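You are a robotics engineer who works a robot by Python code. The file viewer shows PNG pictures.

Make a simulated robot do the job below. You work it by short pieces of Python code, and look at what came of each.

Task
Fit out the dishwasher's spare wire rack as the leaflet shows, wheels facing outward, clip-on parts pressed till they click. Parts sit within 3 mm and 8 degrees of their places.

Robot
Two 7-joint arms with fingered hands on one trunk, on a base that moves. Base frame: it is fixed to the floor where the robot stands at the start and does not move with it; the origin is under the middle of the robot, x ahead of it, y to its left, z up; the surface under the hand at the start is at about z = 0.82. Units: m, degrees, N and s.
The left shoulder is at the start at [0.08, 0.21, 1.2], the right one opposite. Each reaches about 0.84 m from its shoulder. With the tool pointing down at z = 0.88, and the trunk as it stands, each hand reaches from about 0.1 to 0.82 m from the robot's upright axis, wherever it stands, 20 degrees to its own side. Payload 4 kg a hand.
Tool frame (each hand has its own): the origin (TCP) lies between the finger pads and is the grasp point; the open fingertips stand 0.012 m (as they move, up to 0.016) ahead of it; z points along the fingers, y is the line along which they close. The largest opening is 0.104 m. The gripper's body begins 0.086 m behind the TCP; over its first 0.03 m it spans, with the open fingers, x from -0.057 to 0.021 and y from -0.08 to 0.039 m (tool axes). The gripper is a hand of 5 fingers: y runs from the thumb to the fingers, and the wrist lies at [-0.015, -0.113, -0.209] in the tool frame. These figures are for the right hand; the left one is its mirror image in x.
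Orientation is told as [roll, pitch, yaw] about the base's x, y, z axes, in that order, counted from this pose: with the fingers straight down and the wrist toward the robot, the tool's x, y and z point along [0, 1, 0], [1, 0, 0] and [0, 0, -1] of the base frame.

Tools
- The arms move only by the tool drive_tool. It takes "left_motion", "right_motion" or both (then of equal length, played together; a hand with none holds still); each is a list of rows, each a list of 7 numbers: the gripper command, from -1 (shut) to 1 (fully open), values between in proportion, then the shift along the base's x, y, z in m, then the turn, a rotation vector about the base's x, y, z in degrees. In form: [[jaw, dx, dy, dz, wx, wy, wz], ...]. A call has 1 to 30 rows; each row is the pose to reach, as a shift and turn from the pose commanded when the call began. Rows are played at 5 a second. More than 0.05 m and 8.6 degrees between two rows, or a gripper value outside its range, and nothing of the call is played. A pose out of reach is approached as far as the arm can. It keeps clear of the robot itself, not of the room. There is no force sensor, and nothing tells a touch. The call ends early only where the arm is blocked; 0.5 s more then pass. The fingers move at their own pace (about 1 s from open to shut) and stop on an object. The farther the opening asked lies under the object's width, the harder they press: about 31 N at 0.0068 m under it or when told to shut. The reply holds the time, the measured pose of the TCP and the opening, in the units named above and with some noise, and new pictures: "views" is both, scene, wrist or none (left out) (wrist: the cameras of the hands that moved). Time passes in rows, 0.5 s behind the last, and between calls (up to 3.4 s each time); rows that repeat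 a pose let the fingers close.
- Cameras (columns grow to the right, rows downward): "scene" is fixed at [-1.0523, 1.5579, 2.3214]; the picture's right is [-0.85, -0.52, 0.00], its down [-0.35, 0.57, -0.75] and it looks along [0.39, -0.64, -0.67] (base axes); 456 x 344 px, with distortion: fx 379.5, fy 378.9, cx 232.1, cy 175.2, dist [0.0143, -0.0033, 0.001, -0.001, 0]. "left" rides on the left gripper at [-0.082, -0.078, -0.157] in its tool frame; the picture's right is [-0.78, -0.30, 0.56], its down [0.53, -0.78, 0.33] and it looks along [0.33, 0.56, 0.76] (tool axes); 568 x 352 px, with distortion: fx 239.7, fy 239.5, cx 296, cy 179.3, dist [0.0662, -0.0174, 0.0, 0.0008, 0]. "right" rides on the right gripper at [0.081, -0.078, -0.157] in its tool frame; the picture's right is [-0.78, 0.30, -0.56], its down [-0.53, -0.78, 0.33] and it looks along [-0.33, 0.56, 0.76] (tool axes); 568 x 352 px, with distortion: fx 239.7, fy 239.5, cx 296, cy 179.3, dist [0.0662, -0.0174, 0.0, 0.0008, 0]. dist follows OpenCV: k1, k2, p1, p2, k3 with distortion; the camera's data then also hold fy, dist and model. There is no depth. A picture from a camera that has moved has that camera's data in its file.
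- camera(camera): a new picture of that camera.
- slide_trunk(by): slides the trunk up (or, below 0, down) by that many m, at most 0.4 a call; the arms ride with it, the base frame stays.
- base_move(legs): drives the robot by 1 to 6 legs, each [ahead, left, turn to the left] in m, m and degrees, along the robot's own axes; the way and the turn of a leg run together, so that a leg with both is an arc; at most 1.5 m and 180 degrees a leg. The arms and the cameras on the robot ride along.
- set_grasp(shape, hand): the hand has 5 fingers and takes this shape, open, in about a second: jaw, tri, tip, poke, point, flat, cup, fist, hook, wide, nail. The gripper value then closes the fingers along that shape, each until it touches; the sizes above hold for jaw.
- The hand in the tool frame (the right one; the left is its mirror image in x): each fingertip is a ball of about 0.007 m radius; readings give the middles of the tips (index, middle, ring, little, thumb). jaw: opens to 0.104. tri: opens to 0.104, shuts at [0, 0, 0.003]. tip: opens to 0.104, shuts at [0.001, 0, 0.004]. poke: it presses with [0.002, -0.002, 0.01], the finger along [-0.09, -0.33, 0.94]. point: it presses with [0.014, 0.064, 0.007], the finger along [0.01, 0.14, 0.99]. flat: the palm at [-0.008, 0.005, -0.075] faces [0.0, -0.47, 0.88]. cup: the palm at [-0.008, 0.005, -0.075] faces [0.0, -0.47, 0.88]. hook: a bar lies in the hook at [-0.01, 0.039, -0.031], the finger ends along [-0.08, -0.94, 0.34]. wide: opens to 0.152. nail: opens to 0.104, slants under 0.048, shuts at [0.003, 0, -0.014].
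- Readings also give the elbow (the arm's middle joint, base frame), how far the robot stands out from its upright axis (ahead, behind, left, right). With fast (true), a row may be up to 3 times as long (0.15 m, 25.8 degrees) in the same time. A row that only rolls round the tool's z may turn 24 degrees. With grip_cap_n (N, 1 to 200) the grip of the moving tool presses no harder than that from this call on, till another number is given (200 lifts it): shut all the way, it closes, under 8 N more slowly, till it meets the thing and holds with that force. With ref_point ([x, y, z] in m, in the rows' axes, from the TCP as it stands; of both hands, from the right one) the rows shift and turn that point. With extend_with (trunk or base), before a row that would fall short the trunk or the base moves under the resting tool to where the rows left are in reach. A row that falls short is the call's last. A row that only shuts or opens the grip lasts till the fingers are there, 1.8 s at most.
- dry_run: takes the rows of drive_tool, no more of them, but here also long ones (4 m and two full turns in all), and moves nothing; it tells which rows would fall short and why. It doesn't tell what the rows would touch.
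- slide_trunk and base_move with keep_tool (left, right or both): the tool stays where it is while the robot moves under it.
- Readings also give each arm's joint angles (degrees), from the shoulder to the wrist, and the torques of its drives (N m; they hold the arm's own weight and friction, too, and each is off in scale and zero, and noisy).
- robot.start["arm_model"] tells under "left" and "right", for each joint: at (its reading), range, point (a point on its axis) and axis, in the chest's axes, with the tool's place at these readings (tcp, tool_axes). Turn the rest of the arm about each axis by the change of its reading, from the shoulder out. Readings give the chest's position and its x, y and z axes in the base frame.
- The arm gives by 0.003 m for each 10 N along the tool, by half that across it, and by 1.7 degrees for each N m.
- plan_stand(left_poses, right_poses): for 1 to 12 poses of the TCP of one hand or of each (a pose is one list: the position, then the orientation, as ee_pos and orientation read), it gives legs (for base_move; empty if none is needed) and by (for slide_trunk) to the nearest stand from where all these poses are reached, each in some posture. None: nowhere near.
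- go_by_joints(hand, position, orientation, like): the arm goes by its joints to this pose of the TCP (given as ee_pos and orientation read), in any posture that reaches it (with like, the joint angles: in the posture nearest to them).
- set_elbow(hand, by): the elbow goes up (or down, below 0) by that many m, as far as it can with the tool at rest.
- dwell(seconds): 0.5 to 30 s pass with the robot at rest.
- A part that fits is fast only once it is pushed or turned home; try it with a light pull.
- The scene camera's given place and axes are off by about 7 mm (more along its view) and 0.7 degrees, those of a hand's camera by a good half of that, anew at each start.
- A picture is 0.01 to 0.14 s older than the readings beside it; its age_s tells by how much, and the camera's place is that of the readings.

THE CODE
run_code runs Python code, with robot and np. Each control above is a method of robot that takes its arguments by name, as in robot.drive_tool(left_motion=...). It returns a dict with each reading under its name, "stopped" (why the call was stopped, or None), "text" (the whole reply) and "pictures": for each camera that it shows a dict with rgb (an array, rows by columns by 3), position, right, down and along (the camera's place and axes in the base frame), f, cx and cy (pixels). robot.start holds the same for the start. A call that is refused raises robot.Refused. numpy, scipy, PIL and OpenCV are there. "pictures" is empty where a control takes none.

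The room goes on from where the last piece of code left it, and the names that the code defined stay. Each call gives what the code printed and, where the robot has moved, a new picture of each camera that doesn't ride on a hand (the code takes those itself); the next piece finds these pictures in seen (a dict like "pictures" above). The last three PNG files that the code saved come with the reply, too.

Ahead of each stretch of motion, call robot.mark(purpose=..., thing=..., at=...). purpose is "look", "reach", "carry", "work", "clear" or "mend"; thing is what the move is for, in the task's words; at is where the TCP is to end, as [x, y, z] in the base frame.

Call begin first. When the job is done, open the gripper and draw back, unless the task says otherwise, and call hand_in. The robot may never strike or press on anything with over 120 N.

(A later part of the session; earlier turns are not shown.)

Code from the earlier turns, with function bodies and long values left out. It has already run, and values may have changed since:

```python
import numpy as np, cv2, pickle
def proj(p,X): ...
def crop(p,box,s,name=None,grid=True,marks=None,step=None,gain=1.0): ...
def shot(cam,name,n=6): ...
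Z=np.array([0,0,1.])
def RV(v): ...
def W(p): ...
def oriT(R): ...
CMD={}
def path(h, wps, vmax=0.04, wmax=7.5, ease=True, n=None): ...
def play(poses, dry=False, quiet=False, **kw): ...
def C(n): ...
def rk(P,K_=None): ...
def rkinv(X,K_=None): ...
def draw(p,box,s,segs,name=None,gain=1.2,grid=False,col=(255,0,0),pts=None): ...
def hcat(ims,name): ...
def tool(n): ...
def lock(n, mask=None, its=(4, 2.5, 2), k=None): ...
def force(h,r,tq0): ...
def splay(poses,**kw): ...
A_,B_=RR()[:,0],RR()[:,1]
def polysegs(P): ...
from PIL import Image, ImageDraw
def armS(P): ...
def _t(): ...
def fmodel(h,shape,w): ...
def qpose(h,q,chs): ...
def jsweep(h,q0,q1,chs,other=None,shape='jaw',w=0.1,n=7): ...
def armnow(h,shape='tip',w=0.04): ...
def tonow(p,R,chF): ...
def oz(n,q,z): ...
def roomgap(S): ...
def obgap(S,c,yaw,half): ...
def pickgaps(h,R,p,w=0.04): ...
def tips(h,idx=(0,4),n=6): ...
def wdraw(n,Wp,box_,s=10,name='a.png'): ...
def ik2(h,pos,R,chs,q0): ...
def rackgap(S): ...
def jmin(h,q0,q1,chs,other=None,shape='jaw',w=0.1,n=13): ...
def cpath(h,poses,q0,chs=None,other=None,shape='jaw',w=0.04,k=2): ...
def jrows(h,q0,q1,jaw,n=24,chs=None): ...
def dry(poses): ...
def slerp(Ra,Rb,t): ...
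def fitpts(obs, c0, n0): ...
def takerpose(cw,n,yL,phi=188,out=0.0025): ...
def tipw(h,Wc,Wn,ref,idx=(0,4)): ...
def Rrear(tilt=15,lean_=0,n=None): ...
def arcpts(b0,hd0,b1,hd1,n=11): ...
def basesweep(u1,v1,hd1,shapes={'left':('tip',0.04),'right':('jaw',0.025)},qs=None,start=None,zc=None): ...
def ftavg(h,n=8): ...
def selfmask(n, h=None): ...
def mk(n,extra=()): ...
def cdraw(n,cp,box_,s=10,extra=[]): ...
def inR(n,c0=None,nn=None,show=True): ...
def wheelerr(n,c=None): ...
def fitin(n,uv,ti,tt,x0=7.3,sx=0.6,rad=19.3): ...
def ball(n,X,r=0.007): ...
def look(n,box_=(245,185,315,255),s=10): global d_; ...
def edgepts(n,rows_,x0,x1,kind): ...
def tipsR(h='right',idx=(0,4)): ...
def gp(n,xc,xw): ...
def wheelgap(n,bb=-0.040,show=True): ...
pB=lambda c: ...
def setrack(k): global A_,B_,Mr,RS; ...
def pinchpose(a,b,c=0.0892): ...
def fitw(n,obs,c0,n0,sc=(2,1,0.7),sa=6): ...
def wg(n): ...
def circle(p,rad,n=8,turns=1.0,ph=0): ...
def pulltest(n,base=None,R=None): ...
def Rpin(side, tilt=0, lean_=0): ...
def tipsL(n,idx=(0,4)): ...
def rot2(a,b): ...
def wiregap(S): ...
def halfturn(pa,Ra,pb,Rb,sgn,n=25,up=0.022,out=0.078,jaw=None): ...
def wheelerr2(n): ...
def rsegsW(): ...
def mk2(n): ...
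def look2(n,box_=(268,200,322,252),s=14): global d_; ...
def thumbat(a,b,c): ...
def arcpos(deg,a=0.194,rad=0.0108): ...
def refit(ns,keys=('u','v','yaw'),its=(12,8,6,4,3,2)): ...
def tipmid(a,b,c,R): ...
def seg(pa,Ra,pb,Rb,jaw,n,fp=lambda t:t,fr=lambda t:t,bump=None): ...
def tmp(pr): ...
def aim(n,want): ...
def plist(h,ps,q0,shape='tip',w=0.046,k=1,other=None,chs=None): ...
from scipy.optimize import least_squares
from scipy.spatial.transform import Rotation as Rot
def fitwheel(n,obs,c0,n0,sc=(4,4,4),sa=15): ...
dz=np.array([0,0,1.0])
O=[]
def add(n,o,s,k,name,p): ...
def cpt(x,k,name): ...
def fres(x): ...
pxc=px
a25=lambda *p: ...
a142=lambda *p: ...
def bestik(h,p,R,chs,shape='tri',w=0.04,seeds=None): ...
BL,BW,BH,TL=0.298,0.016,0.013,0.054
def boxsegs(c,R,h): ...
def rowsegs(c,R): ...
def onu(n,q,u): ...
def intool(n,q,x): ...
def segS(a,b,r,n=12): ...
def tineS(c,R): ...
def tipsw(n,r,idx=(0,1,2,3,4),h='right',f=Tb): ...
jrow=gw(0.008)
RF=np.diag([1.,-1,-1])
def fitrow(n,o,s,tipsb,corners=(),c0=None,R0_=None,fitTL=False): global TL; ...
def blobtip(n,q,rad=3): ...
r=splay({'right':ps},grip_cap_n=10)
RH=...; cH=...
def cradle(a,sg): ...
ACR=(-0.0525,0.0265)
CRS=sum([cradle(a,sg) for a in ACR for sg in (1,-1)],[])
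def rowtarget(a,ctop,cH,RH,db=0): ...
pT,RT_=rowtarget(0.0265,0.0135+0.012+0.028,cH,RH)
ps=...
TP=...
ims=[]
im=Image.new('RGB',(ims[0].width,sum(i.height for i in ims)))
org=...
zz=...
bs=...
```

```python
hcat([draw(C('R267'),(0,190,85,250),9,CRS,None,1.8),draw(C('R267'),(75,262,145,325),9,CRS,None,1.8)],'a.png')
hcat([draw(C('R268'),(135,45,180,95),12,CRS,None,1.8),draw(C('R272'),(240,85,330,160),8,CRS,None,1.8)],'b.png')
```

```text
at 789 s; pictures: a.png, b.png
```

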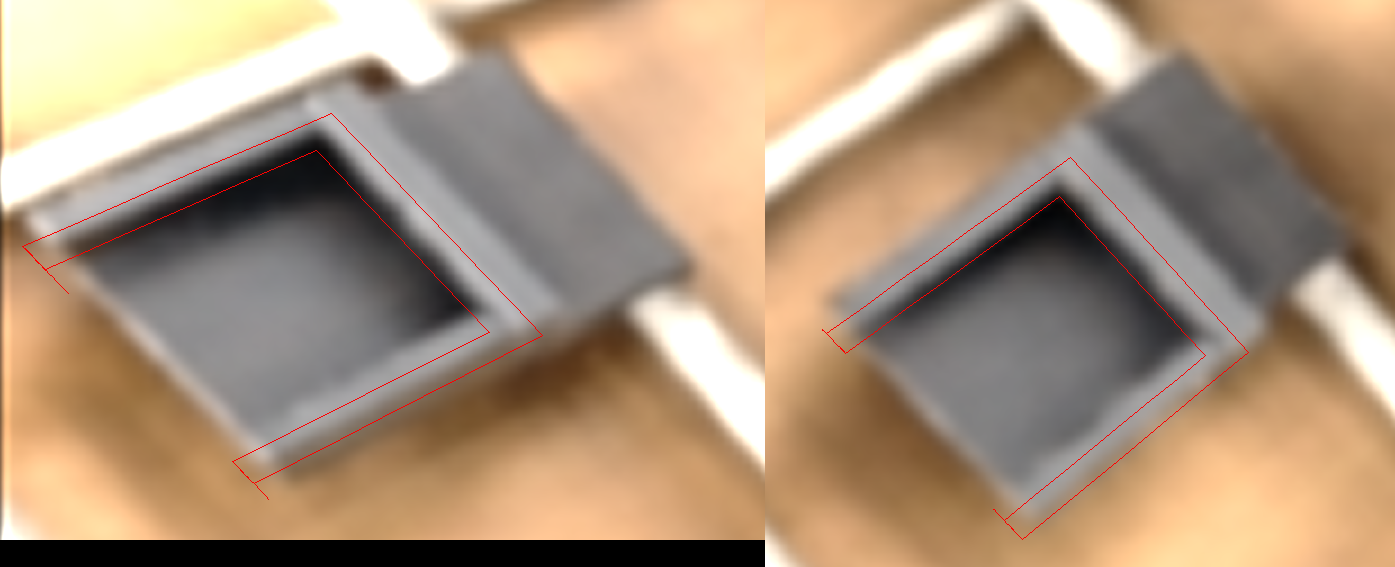

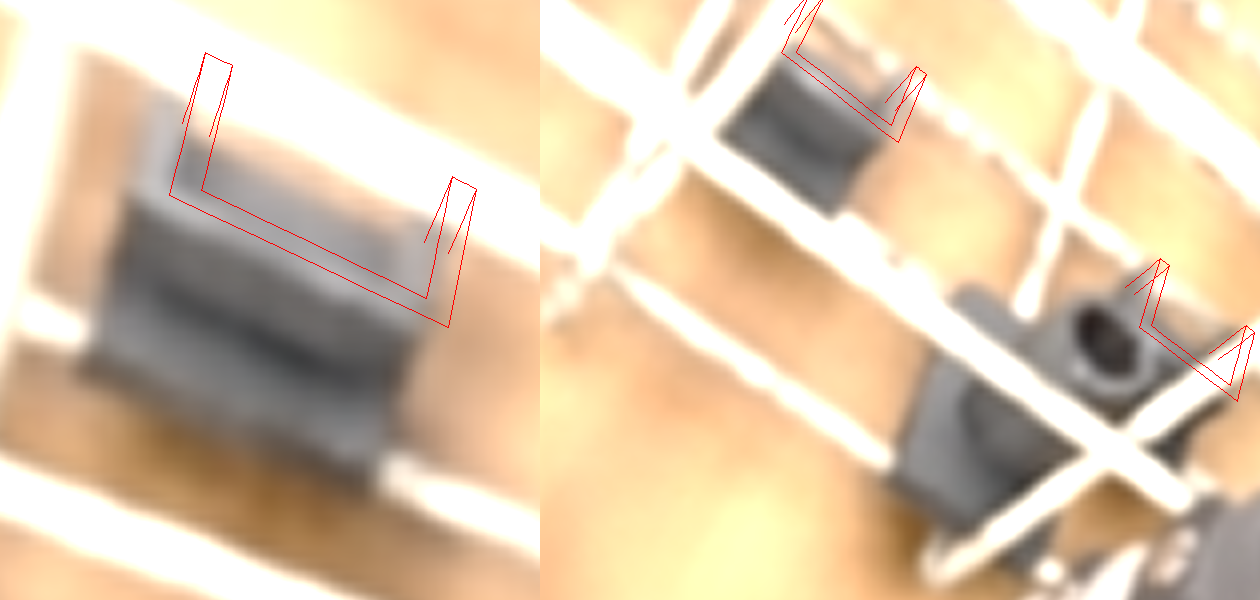

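```python
O2=[(n,k,name,q,1) for n,k,name,q in O if name not in ('nb','bf')]
def add2(n,o,s,k,sg,d):
    for name,p in d.items(): O2.append((n,k,name,pxc(o,s,p),sg))
add2('R267',(0,190),9,0,1,{'lo':(22,215),'li':(52,248),'lf':(340,88),'lc':(318,130),'nc':(488,312),'nf':(562,312)})
add2('R267',(75,262),9,1,1,{'lo':(65,300),'li':(90,330),'lf':(313,122),'lc':(297,178),'nc':(442,342),'nf':(497,322),'no':(270,520)})
add2('R277',(110,160),10,0,-1,{'lo':(218,288),'li':(252,282),'lf':(272,470),'nf':(543,400),'no':(495,222),'ni':(466,228),'lc':(303,420),'nc':(510,368)})
add2('R268',(135,45),12,0,-1,{'lo':(155,100),'lf':(130,198),'nf':(418,335),'no':(445,225)})
def cpt2(x,k,name,sg):
    a=x[k]; wo,t,b0,b1,ct=x[2:7]
    P={'no':(a+wo,b0),'ni':(a+wo-t,b0),'nf':(a+wo,b1),'lo':(a-wo,b0),'li':(a-wo+t,b0),'lf':(a-wo,b1),'lc':(a-wo+t,b1-t),'nc':(a+wo-t,b1-t)}[name]
    return (P[0],sg*P[1],ct)
def fres(x): return np.concatenate([np.ravel(proj(C(n),rk(np.array(cpt2(x,k,name,sg))/1000)))-q for n,k,name,q,sg in O2])
s=least_squares(fres,[-55,27,13,3,130,150,25.]); print(s.x.round(1),np.sqrt(np.mean(s.fun**2)))
e=s.fun.reshape(-1,2)
for n in ('R255','R263','R267','R277','R268'): print(n,e[[o[0]==n for o in O2]].mean(0).round(1))
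```

```text
[-54.5  25.5  12.6   2.9 135.  153.8  21.9] 0.7661890745990161
R255 [-0.4  0.3]
R263 [-0.5 -0.2]
R267 [0.2 0.1]
R277 [0.7 0.8]
R268 [ 0.6 -0.7]
at 789 s; pictures: none, as the robot has not moved
```

```python
def cradle(a,sg):
    wo,t,b0,b1,ct,cb=0.0126,0.0029,0.135,0.1538,0.0219,0.0135
    P=[(a+wo,b0),(a+wo,b1),(a-wo,b1),(a-wo,b0),(a-wo+t,b0),(a-wo+t,b1-t),(a+wo-t,b1-t),(a+wo-t,b0),(a+wo,b0)]
    top=[rk([x,sg*y,ct]) for x,y in P]
    return polysegs(top)+[(rk([x,sg*y,ct]),rk([x,sg*y,cb])) for x,y in (P[0],P[3],P[4],P[7])]
ACR=(-0.0545,0.0255); CRS=sum([cradle(a,sg) for a in ACR for sg in (1,-1)],[]); BH=0.012
pT,RT_=rowtarget(ACR[1],0.022+0.012+0.011,cH,RH)
ps=path('right',[(W([0.695,0.19,0.972]),slerp(CMD['right'][1],RT_,0.55),jrow),(pT+dz*0.10-B_*0.02,RT_,jrow),(pT+dz*0.07,RT_,jrow),(pT,RT_,jrow)],0.04)
r=splay({'right':ps})
tqR=r['right_joint torques']; print(np.array(r['right_fingertips']))
shot('right','R278'); lock('R278',mk('R278'),its=(4,3,2,2))
tp,tR=tool('R278')
draw(C('R278'),(60,50,380,290),4.5,rowsegs(tp+tR@cH,tR@RH)+CRS,'a.png',1.2)
```

```text
t 791.7 stopped None base [0.0891, 0.1844, 19.6] chest [0.0912, 0.191, 1.2017]
  right uvz [0.6989 0.3158 0.8681] ori [-1.5 -1.2  4.5] err [3.4 0.9 0.1] [-0.2  0.2  0.5] w 0.0161 elb [0.406 0.064 0.993] 
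    q [-37.3, 49.7, -17.0, 54.1, -15.6, -76.6, 47.0] tq [0.87, 17.51, -0.17, 4.36, -0.86, 0.3, 0.18]
[[ 0.0064  0.0139  0.0039]
 [-0.0115  0.0149  0.0032]
 [-0.0279  0.0142  0.0012]
 [-0.0432  0.0138 -0.0121]
 [-0.0001 -0.0141  0.0029]]
lock R278 351 med 0.28 [ 0.8 -2.   0.2] [-0.03 -0.    0.24]
at 792 s; pictures: scene, a.png
```

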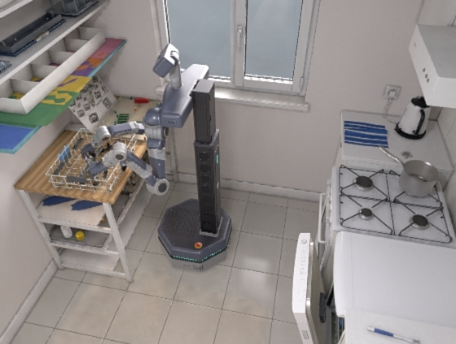

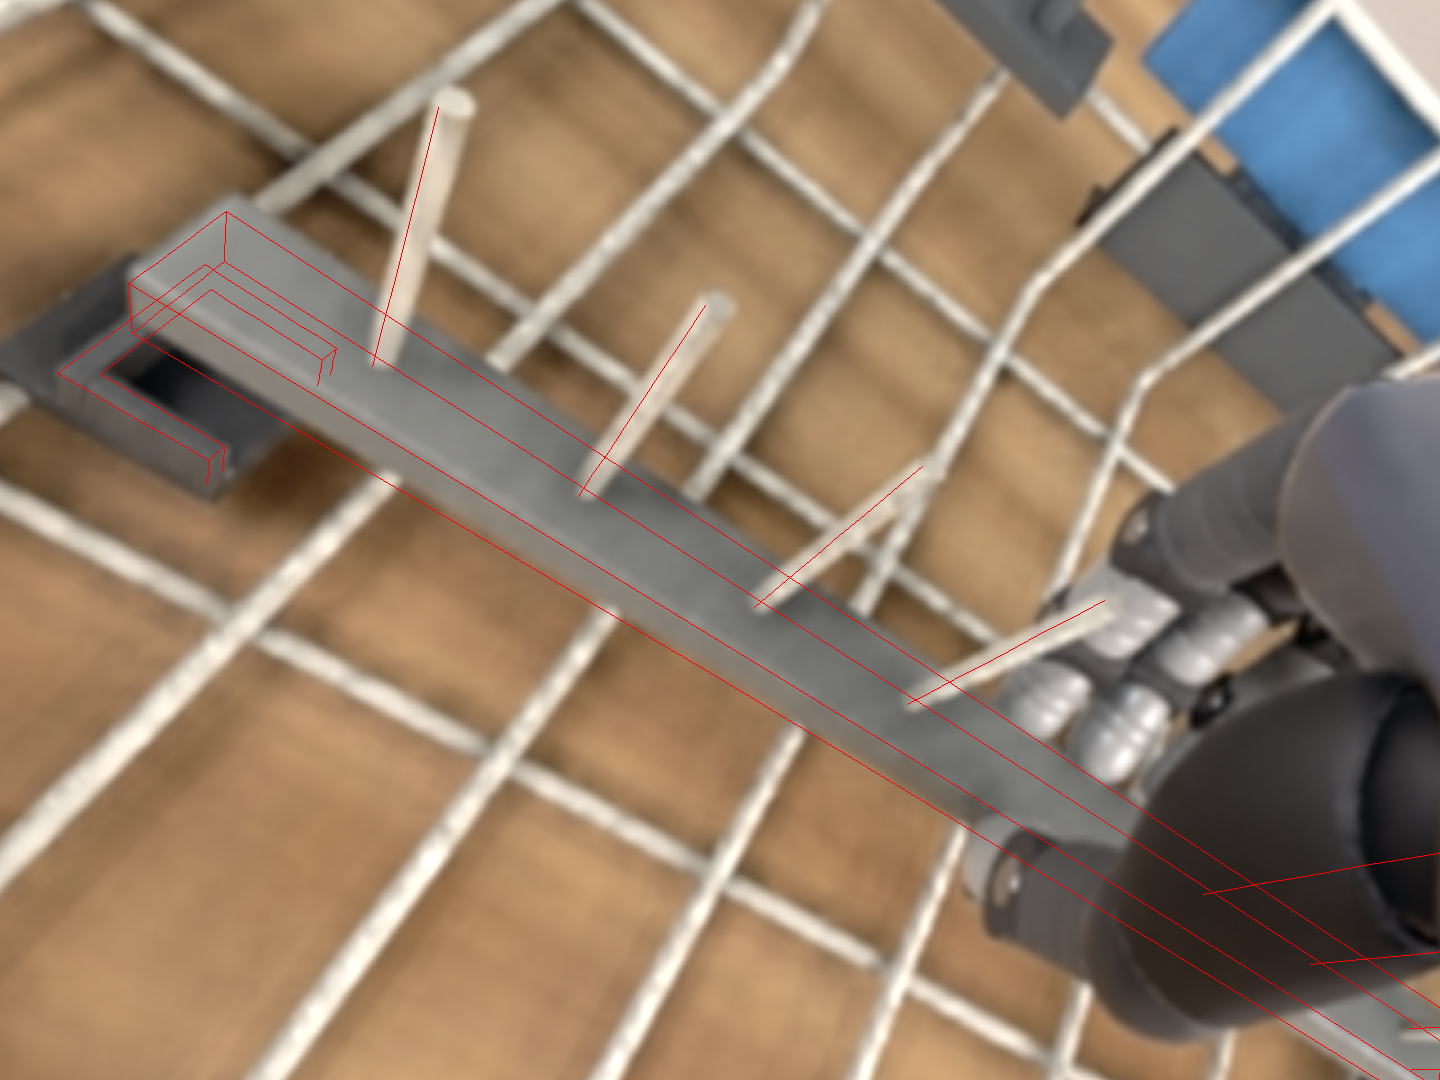

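```python
cH,RH=fitrow('R278',(60,50),4.5,[(0.125,(452,102),(383,362)),(0.095,(716,302),(587,495)),(0.065,(930,467),(762,607)),(0.035,(1108,604),(911,705))],[((0.149,-0.008,0),(233,194)),((0.149,0.008,0),(131,272))])
def rowends(n):
    tp,tR=tool(n); c=tp+tR@cH; R=tR@RH
    print('bottom ends',[(rkinv(c+R@[x,0,-BH])*1000).round(1) for x in (0.149,-0.149)],'roll',np.degrees(np.arcsin(R[:,2]@A_)).round(1))
    return c,R
c_,R_=rowends('R278')
hcat([draw(C('R278'),(330,240,450,330),7,rowsegs(c_,R_)+CRS,None,1.6),crop(C('R278'),(330,240,450,330),7,None,gain=1.6,grid=False)],'a.png')
```

```text
c [-7.4 -0.5  2.7] rot [1.1  2.01 0.62] dTL 0.0 rms 0.83 sd [0.13 0.44 0.4  0.28 0.17 0.19 2.  ]
bottom ends [array([ 27.4, 148.7,  34.7]), array([  29.4, -149.2,   31.8])] roll -0.2
at 792 s; pictures: a.png
```

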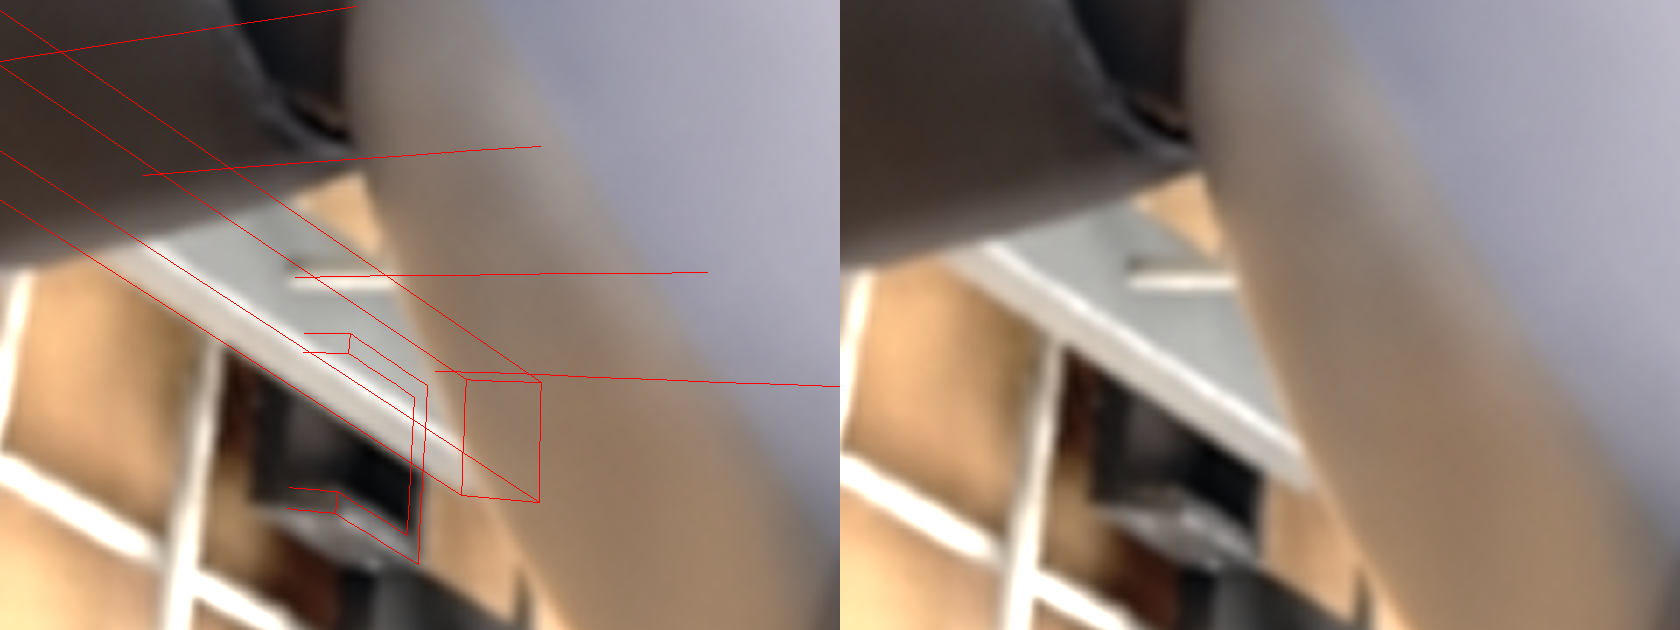

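```python
def rowfix(n,a,cbot):
    tp,tR=tool(n); pW,RW=rowtarget(a,cbot+BH,cH,RH)
    dR=RW@tR.T; return CMD['right'][0]+pW-tp, dR@CMD['right'][1]
p1,R1=rowfix('R278',ACR[1],0.0245); p0,R0_=CMD['right']
print(rkinv(p1)*1000-rkinv(p0)*1000,oriT(R1))
pm=p1.copy(); pm[2]=(p0[2]+p1[2])/2
r=play({'right':[(pm,R1,jrow),(p1,R1,jrow),(p1,R1,jrow)]})
print(force('right',r,tqR))
shot('right','R279'); lock('R279',mk('R279'),its=(4,3,2,2)); c_,R_=rowends('R279')
hcat([draw(C('R279'),(55,60,175,170),7,rowsegs(c_,R_)+CRS,None,1.6),draw(C('R279'),(330,240,450,330),7,rowsegs(c_,R_)+CRS,None,1.6)],'a.png')
```

```text
[-2.78816136  0.38343977 -8.81523339] [-1.9 -1.2  3.6]
t 792.5 stopped None base [0.0891, 0.1844, 19.6] chest [0.0912, 0.1911, 1.2017]
  right uvz [0.6951 0.315  0.8605] ori [-2.1 -1.2  3.8] err [ 2.4 -0.1  1.3] [-0.2 -0.   0.2] w 0.0178 elb [0.406 0.067 0.994] 
    q [-37.7, 49.3, -17.3, 53.4, -16.4, -76.4, 48.3] tq [0.92, 17.46, 0.02, 4.36, -0.86, 0.4, 0.19]
[-0.5 -0.3  0.3]
lock R279 350 med 0.3 [-0.4 -2.6 -0.9] [0.07 0.07 0.22]
bottom ends [array([ 26.3, 148.6,  26. ]), array([  24.8, -149.4,   25.2])] roll -0.2
at 793 s; pictures: scene, a.png
```

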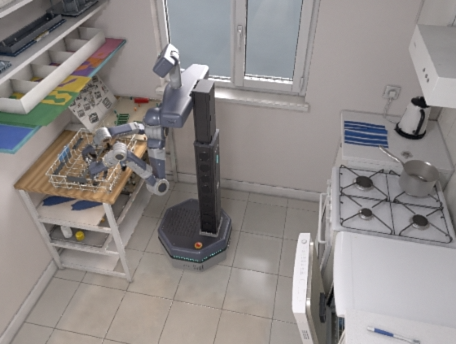

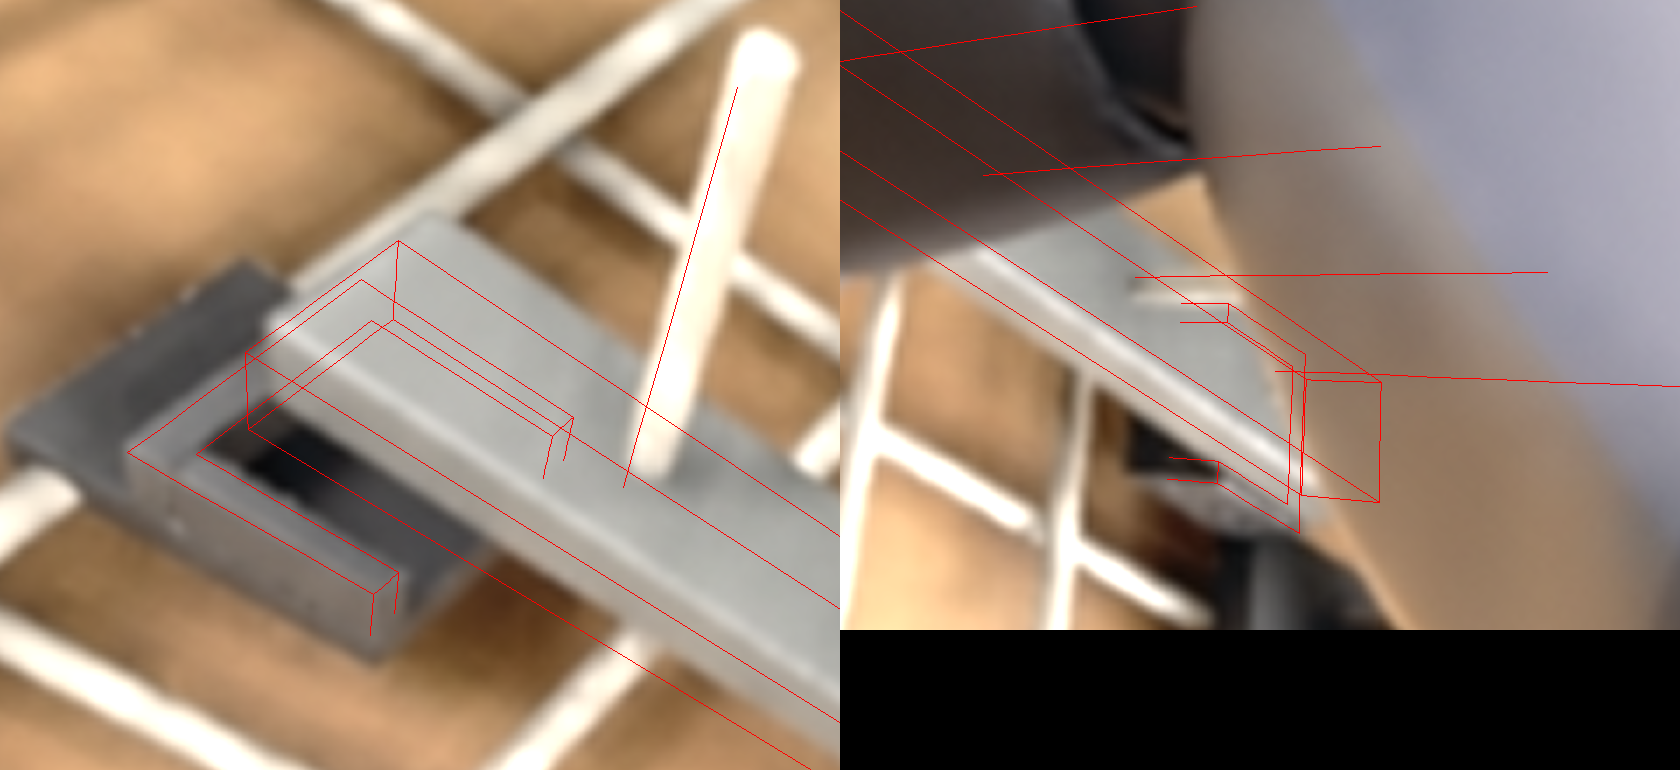

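```python
def fitrow2(n,obs,c0,R0_):
    tp,tR=tool(n); p=C(n)
    def pose(x): return c0+x[:3]/1000, RV(x[3:6])@R0_
    def fn(x):
        c,R=pose(x); P=np.array([c+R@np.array(X_) for X_,q in obs]); Q=np.array([q for X_,q in obs])
        return np.r_[((proj(p,tp+P@tR.T)-Q)/0.5).ravel(),x[:3]/0.7,x[3:6]/np.array([1.5,0.7,2])]
    s_=least_squares(fn,np.zeros(6)); c,R=pose(s_.x)
    print('c',(c*1000).round(1),'rot',np.degrees(Rot.from_matrix(R@RF.T).as_rotvec()).round(2),'rms',np.sqrt(np.mean(s_.fun**2)).round(2))
    return c,R
nq=lambda *p:pxc((55,60),7,p); fq=lambda x,y:pxc((330,240),7,(x-840,y))
cH,RH=fitrow2('R279',[((0.125,0,TL),nq(765,58)),((0.125,0,0),nq(648,475)),((0.149,-0.008,0),nq(428,208)),((0.149,0.008,0),nq(265,320)),((-0.095,0,0),fq(1137,298))],cH,RH)
c_,R_=rowends('R279'); print(r['right_fingertips'])
draw(C('R279'),(60,50,430,320),4,rowsegs(c_,R_)+CRS,'a.png',1.3)
```

```text
c [-7.5 -1.1  1.7] rot [0.89 2.36 1.82] rms 1.14
bottom ends [array([ 28.8, 148.5,  27.9]), array([  21.1, -149.3,   25.3])] roll -0.4
[[0.0068, 0.0156, 0.0041], [-0.01, 0.0149, 0.0013], [-0.0279, 0.0142, 0.0012], [-0.0432, 0.0138, -0.0121], [0.0012, -0.0138, 0.002]]
at 793 s; pictures: a.png
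```

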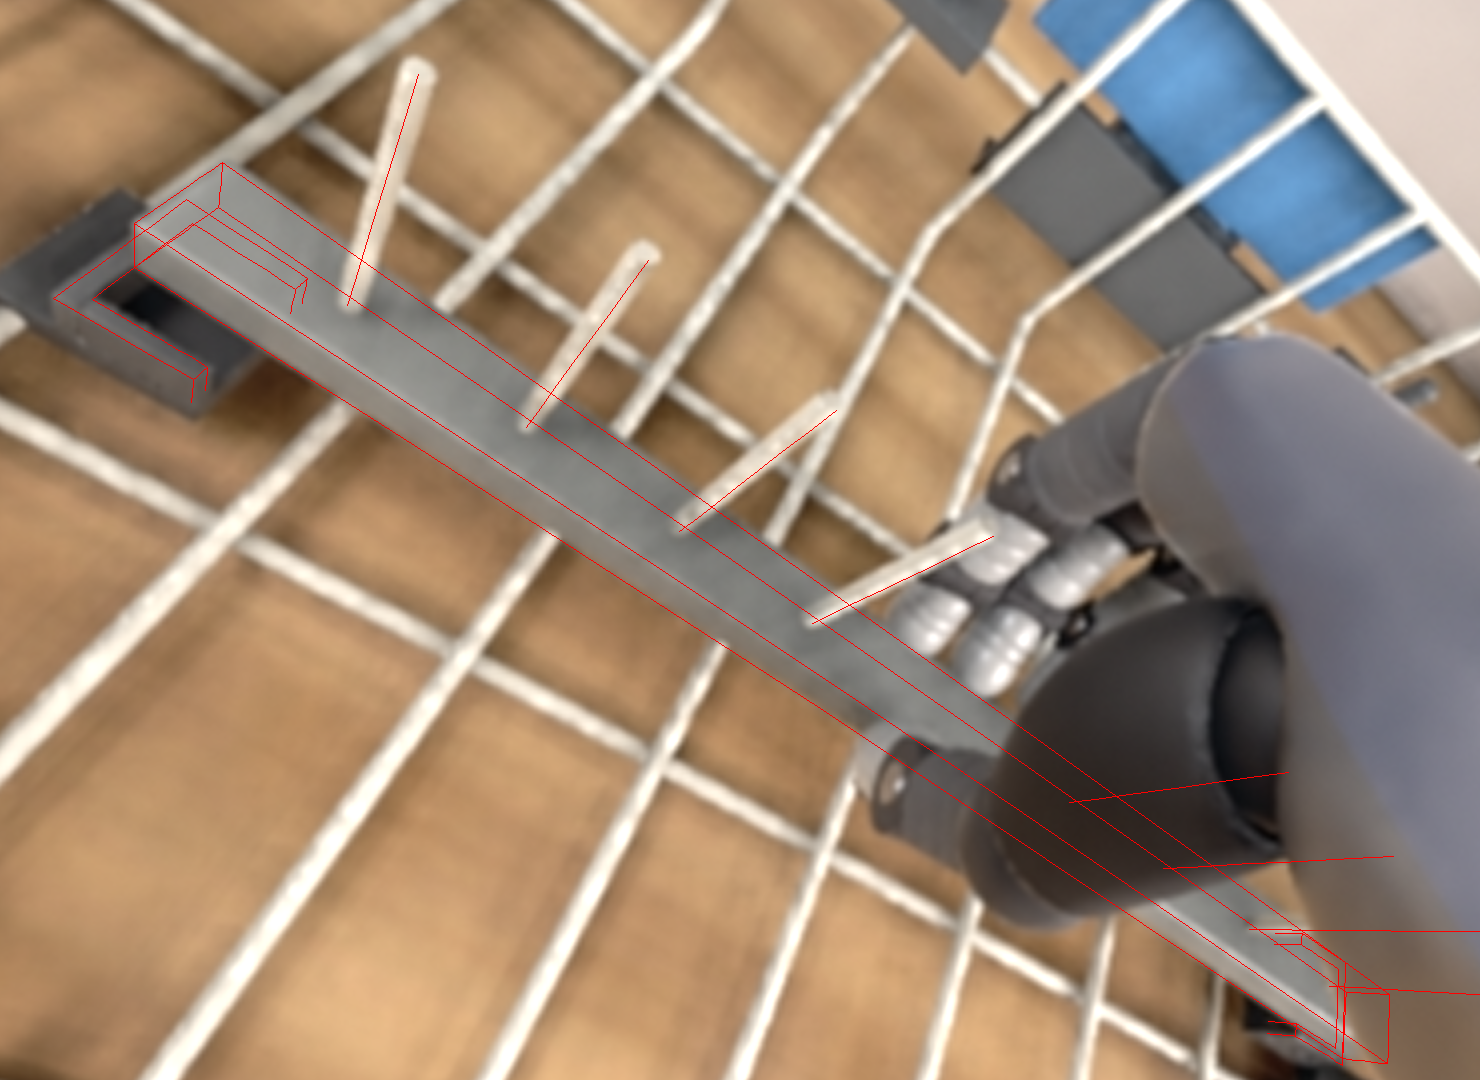

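```python
cH,RH=fitrow('R279',(60,50),4,[(0.125,(418,70),(351,307)),(0.095,(643,253),(527,428)),(0.065,(826,402),(681,529)),(0.035,(980,527),(811,622))],[((0.149,-0.008,0),(224,162)),((0.149,0.008,0),(133,225)),((-0.095,0,0),(1250,930))])
c_,R_=rowends('R279')
shot('right','R280'); lock('R280',mk('R280'),its=(4,3,2,2)); c_,R_=rowends('R280')
hcat([draw(C('R280'),(55,60,175,170),7,rowsegs(c_,R_)+CRS,None,1.6),draw(C('R280'),(330,240,450,330),7,rowsegs(c_,R_)+CRS,None,1.6)],'a.png')
```

```text
c [-6.9 -0.7  2.9] rot [1.89 1.74 2.28] dTL 0.0 rms 1.06 sd [0.11 0.3  0.31 0.27 0.13 0.14 2.  ]
bottom ends [array([ 30.2, 149. ,  25.1]), array([  20. , -148.8,   25.8])] roll 0.6
lock R280 350 med 0.3 [-0.4 -2.6 -0.9] [0.07 0.07 0.22]
bottom ends [array([ 30.2, 149. ,  25.1]), array([  20. , -148.8,   25.8])] roll 0.6
at 793 s; pictures: a.png
```

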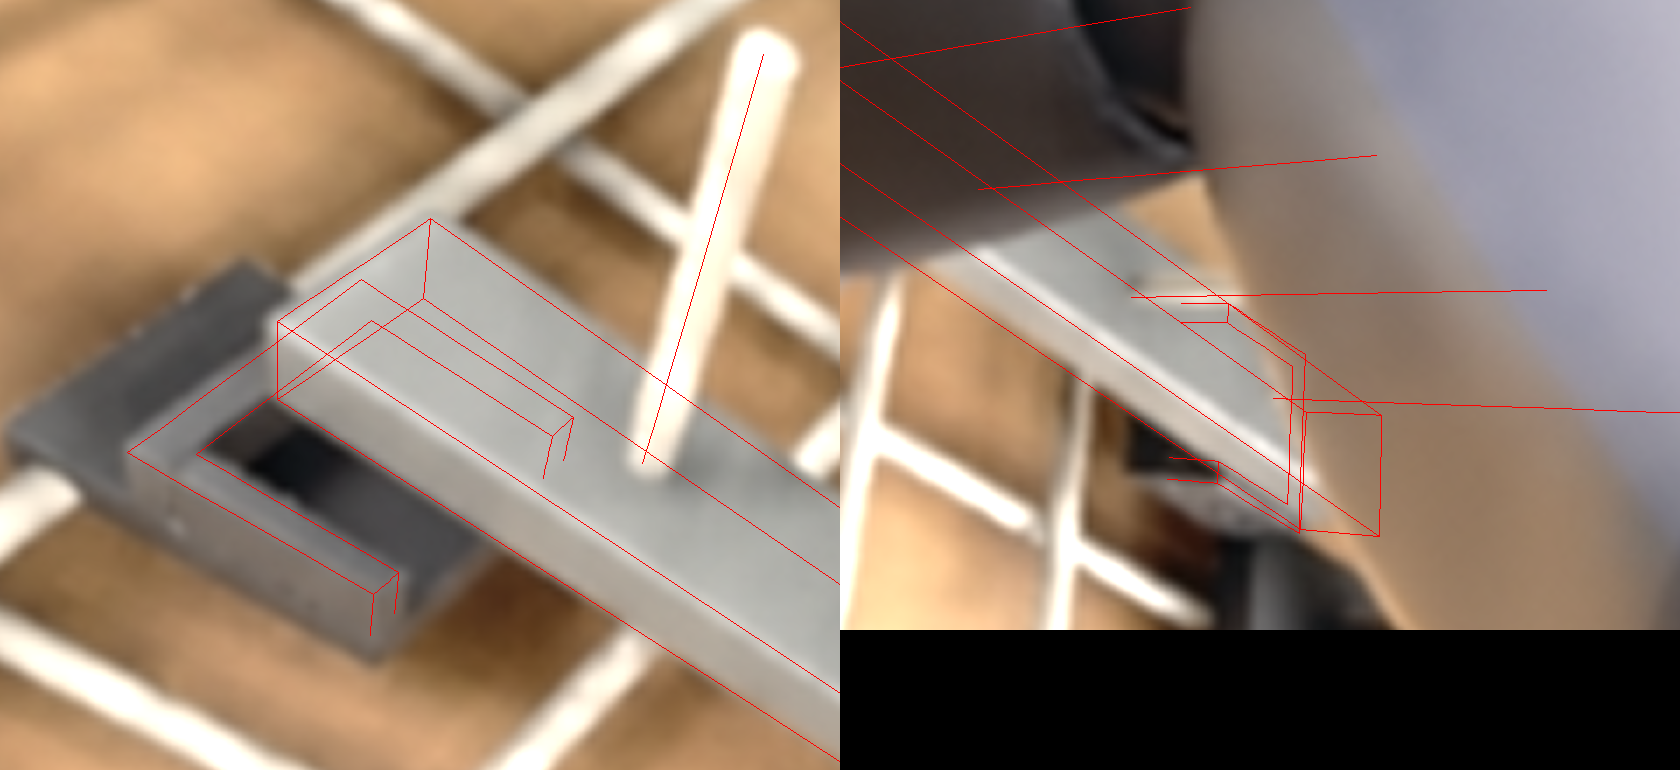

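```python
p1,R1=rowfix('R279',ACR[1],0.0235); p0,R0_=CMD['right']
print(rkinv(p1)*1000-rkinv(p0)*1000,oriT(R1))
r=play({'right':[((p0+p1)/2,slerp(R0_,R1,0.5),jrow),(p1,R1,jrow)]})
print(force('right',r,tqR)); print(r['right_fingertips'])
shot('right','R281'); lock('R281',mk('R281'),its=(4,3,2,2)); c_,R_=rowends('R281')
draw(C('R281'),(60,50,430,320),4,rowsegs(c_,R_)+CRS,'a.png',1.3)
```

```text
[-0.02487018 -0.13994935 -1.90852978] [-1.8 -1.8  5.6]
t 793.2 stopped None base [0.0891, 0.1844, 19.6] chest [0.0912, 0.1909, 1.2017]
  right uvz [0.6946 0.3138 0.86  ] ori [-2.  -1.6  5.7] err [ 1.9 -1.2  2.7] [-0.2  0.2  0.1] w 0.0177 elb [0.398 0.062 0.988] 
    q [-37.3, 48.3, -17.5, 54.8, -15.9, -75.6, 46.7] tq [0.8, 16.45, -0.51, 4.28, -0.81, 0.39, 0.15]
[-0.5 -0.6  1.4]
[[0.0068, 0.0156, 0.0041], [-0.01, 0.0149, 0.0013], [-0.0279, 0.0142, 0.0012], [-0.0432, 0.0138, -0.0121], [0.0012, -0.0138, 0.002]]
lock R281 352 med 0.27 [ 1.1 -1.7 -1.8] [-0.   -0.01  0.36]
bottom ends [array([ 24.4, 148.6,  23.4]), array([  23.8, -149.4,   24.2])] roll 0.2
at 793 s; pictures: scene, a.png
```

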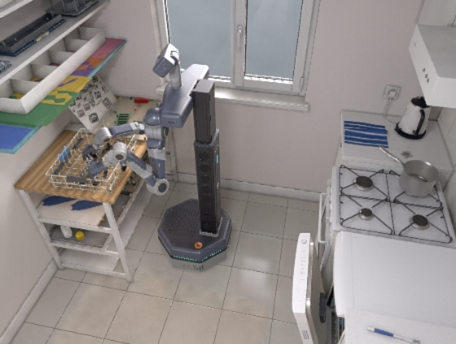

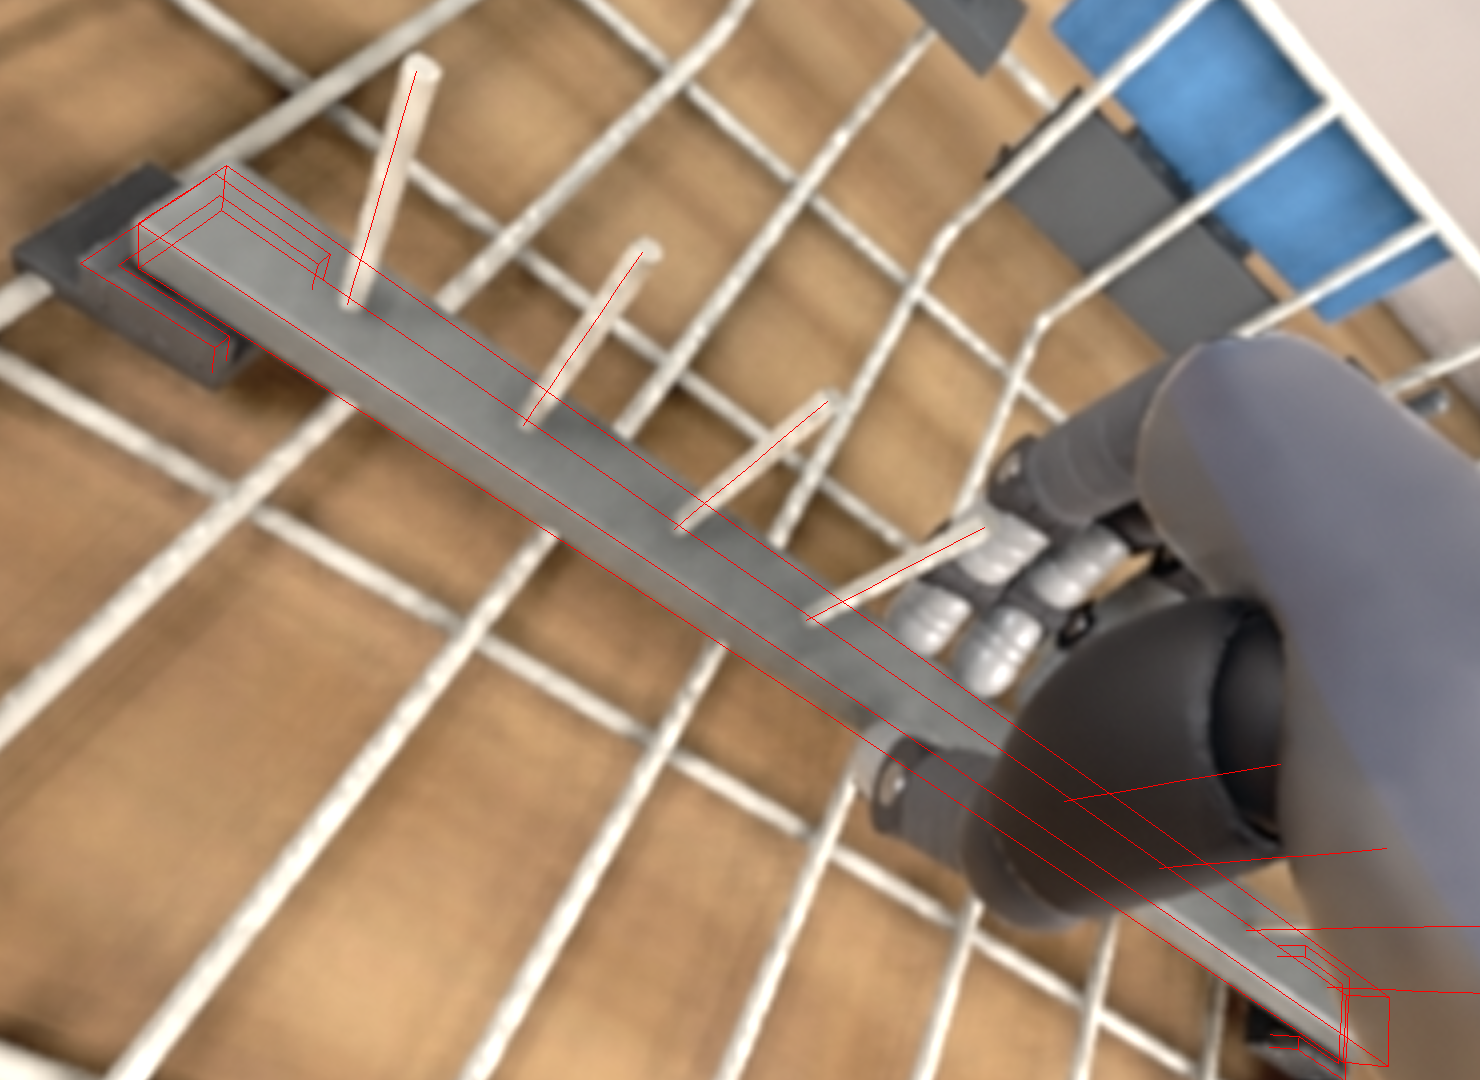

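```python
p0,R0_=CMD['right']; p0=p0.copy()
r=play({'right':[(p0+A_*0.0012-dz*d,R0_,jrow) for d in (0.001,0.005,0.009,0.012)]})
print(force('right',r,tqR)); print(r['right_fingertips'])
shot('right','R282'); lock('R282',mk('R282'),its=(4,3,2,2)); c_,R_=rowends('R282')
cS,RS_=rk([ACR[1],0,0.0135+BH]),np.c_[B_,-A_,Z]
hcat([draw(C('R282'),(55,60,175,170),7,rowsegs(cS,RS_)+CRS,None,1.6),draw(C('R282'),(330,240,450,330),7,rowsegs(cS,RS_)+CRS,None,1.6)],'a.png')
crop(C('R282'),(60,50,430,320),4,'b.png',gain=1.3,grid=False)
```

```text
t 794.5 stopped None base [0.0891, 0.1844, 19.6] chest [0.09, 0.189, 1.2014]
  right uvz [0.695  0.3153 0.8526] ori [-1.8 -1.8  5.7] err [1.1 0.2 7.3] [-0.   0.   0.1] w 0.0177 elb [0.398 0.062 0.988] 
    q [-37.2, 48.1, -17.6, 53.6, -16.1, -73.9, 47.2] tq [1.66, 12.2, 0.3, 2.24, -0.74, 0.1, 0.18]
[-2.9 -0.4  8.3]
[[0.0062, 0.0135, 0.0027], [-0.0117, 0.0139, 0.002], [-0.0278, 0.0115, 0.0003], [-0.0432, 0.0138, -0.0121], [0.0005, -0.0158, 0.0029]]
lock R282 352 med 0.31 [ 0.2 -1.7 -0.7] [0.06 0.07 0.45]
bottom ends [array([ 26.3, 149.1,  17.6]), array([  25.8, -148.9,   17.2])] roll -0.2
at 794 s; pictures: scene, a.png, b.png
```

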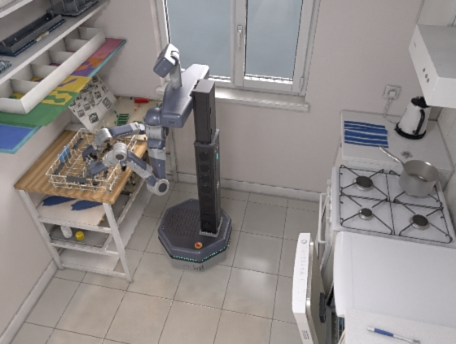

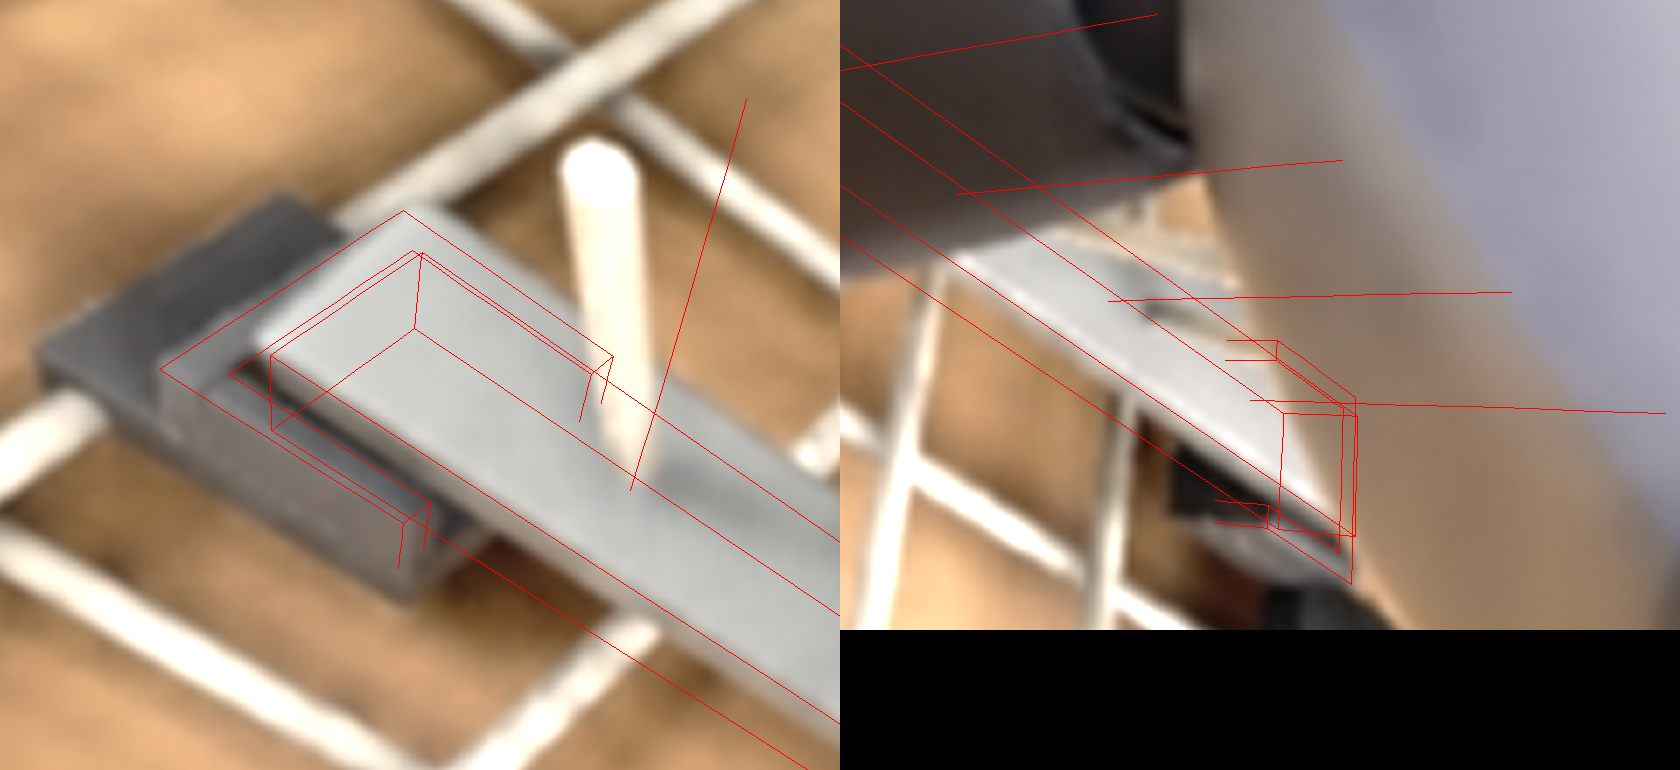

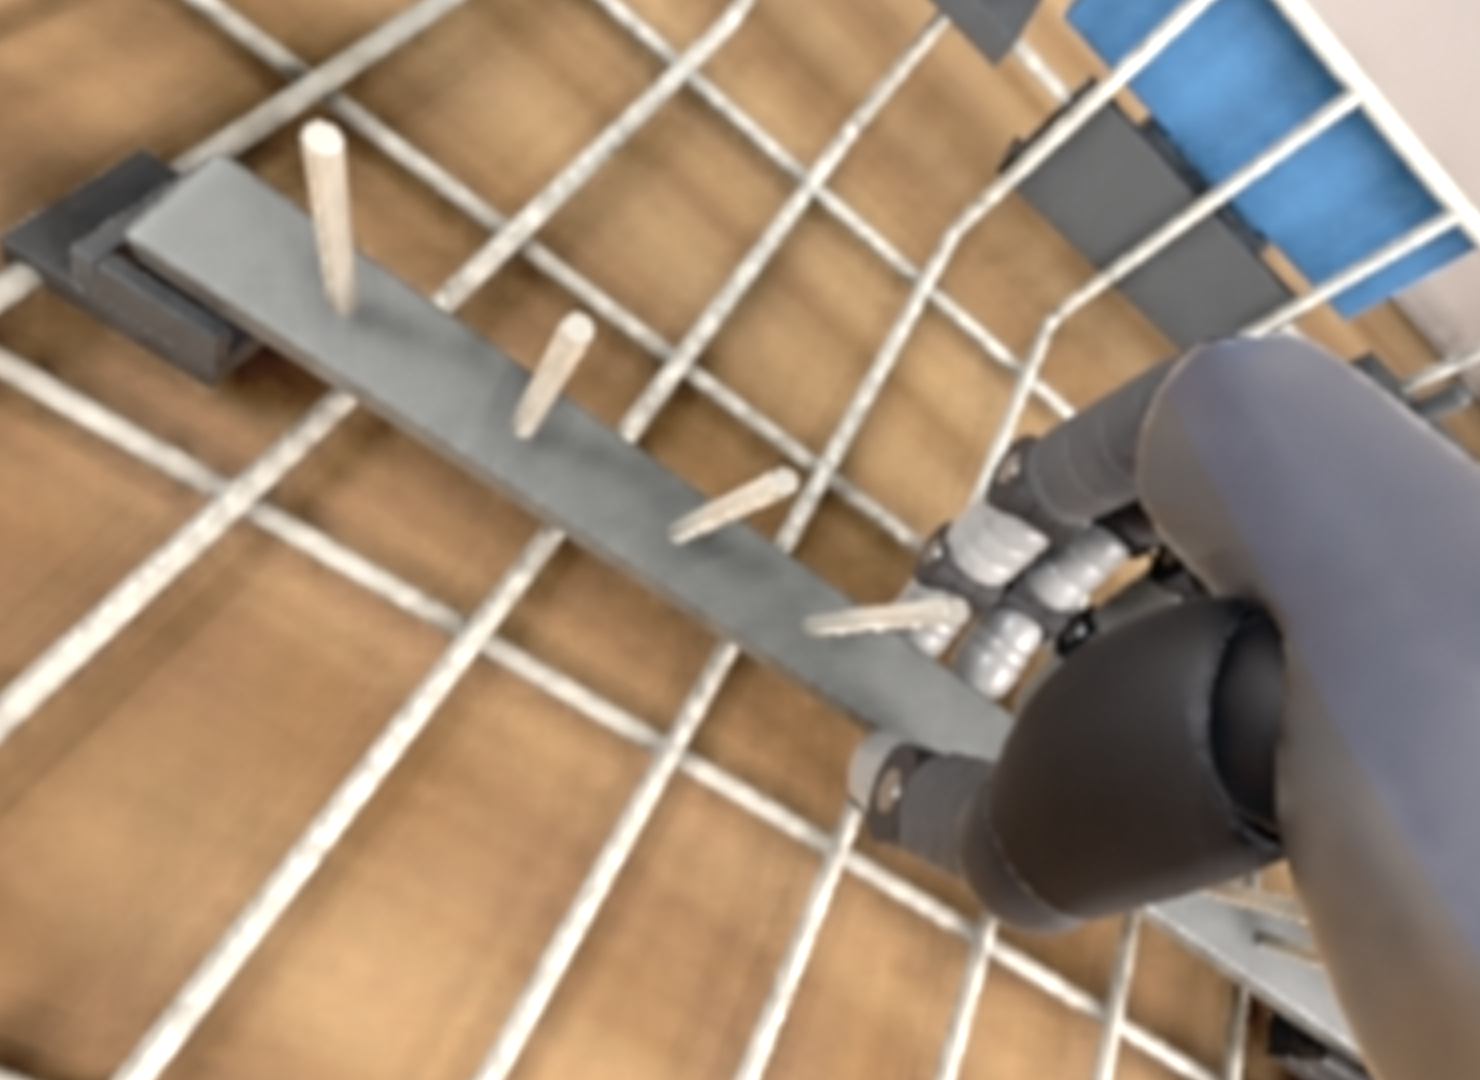

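```python
cH0,RH0=cH.copy(),RH.copy()
cH,RH=fitrow('R282',(60,50),4,[(0.125,(321,140),(343,312)),(0.095,(577,328),(524,433)),(0.065,(783,481),(678,540)),(0.035,(955,610),(810,627))],[((0.149,-0.008,0),(224,157)),((0.149,0.008,0),(128,236)),((-0.095,0,0),(1260,938))],c0=cH0,R0_=RV(np.array([-17.,0,0]))@RH0)
c_,R_=rowends('R282')
for x in (0.149,-0.149): print([(rkinv(c_+R_@[x,y,z])*1000).round(1).tolist() for y in (-0.008,0.008) for z in (0,-BH)])
hcat([draw(C('R282'),(55,60,175,170),7,rowsegs(c_,R_)+CRS,None,1.6),draw(C('R282'),(330,240,450,330),7,rowsegs(c_,R_)+CRS,None,1.6)],'a.png')
```

```text
c [-7.3 -2.5  0.1] rot [-12.84   1.04   2.38] dTL 0.0 rms 0.84 sd [0.11 0.28 0.3  0.23 0.12 0.12 2.  ]
bottom ends [array([ 27.3, 148.5,  19.6]), array([  27. , -149.5,   21.4])] roll -14.9
[[31.9, 148.6, 33.3], [35.0, 148.5, 21.7], [16.5, 148.6, 29.1], [19.6, 148.5, 17.6]]
[[31.7, -149.4, 35.0], [34.8, -149.5, 23.4], [16.2, -149.4, 30.9], [19.3, -149.5, 19.3]]
at 794 s; pictures: a.png
```

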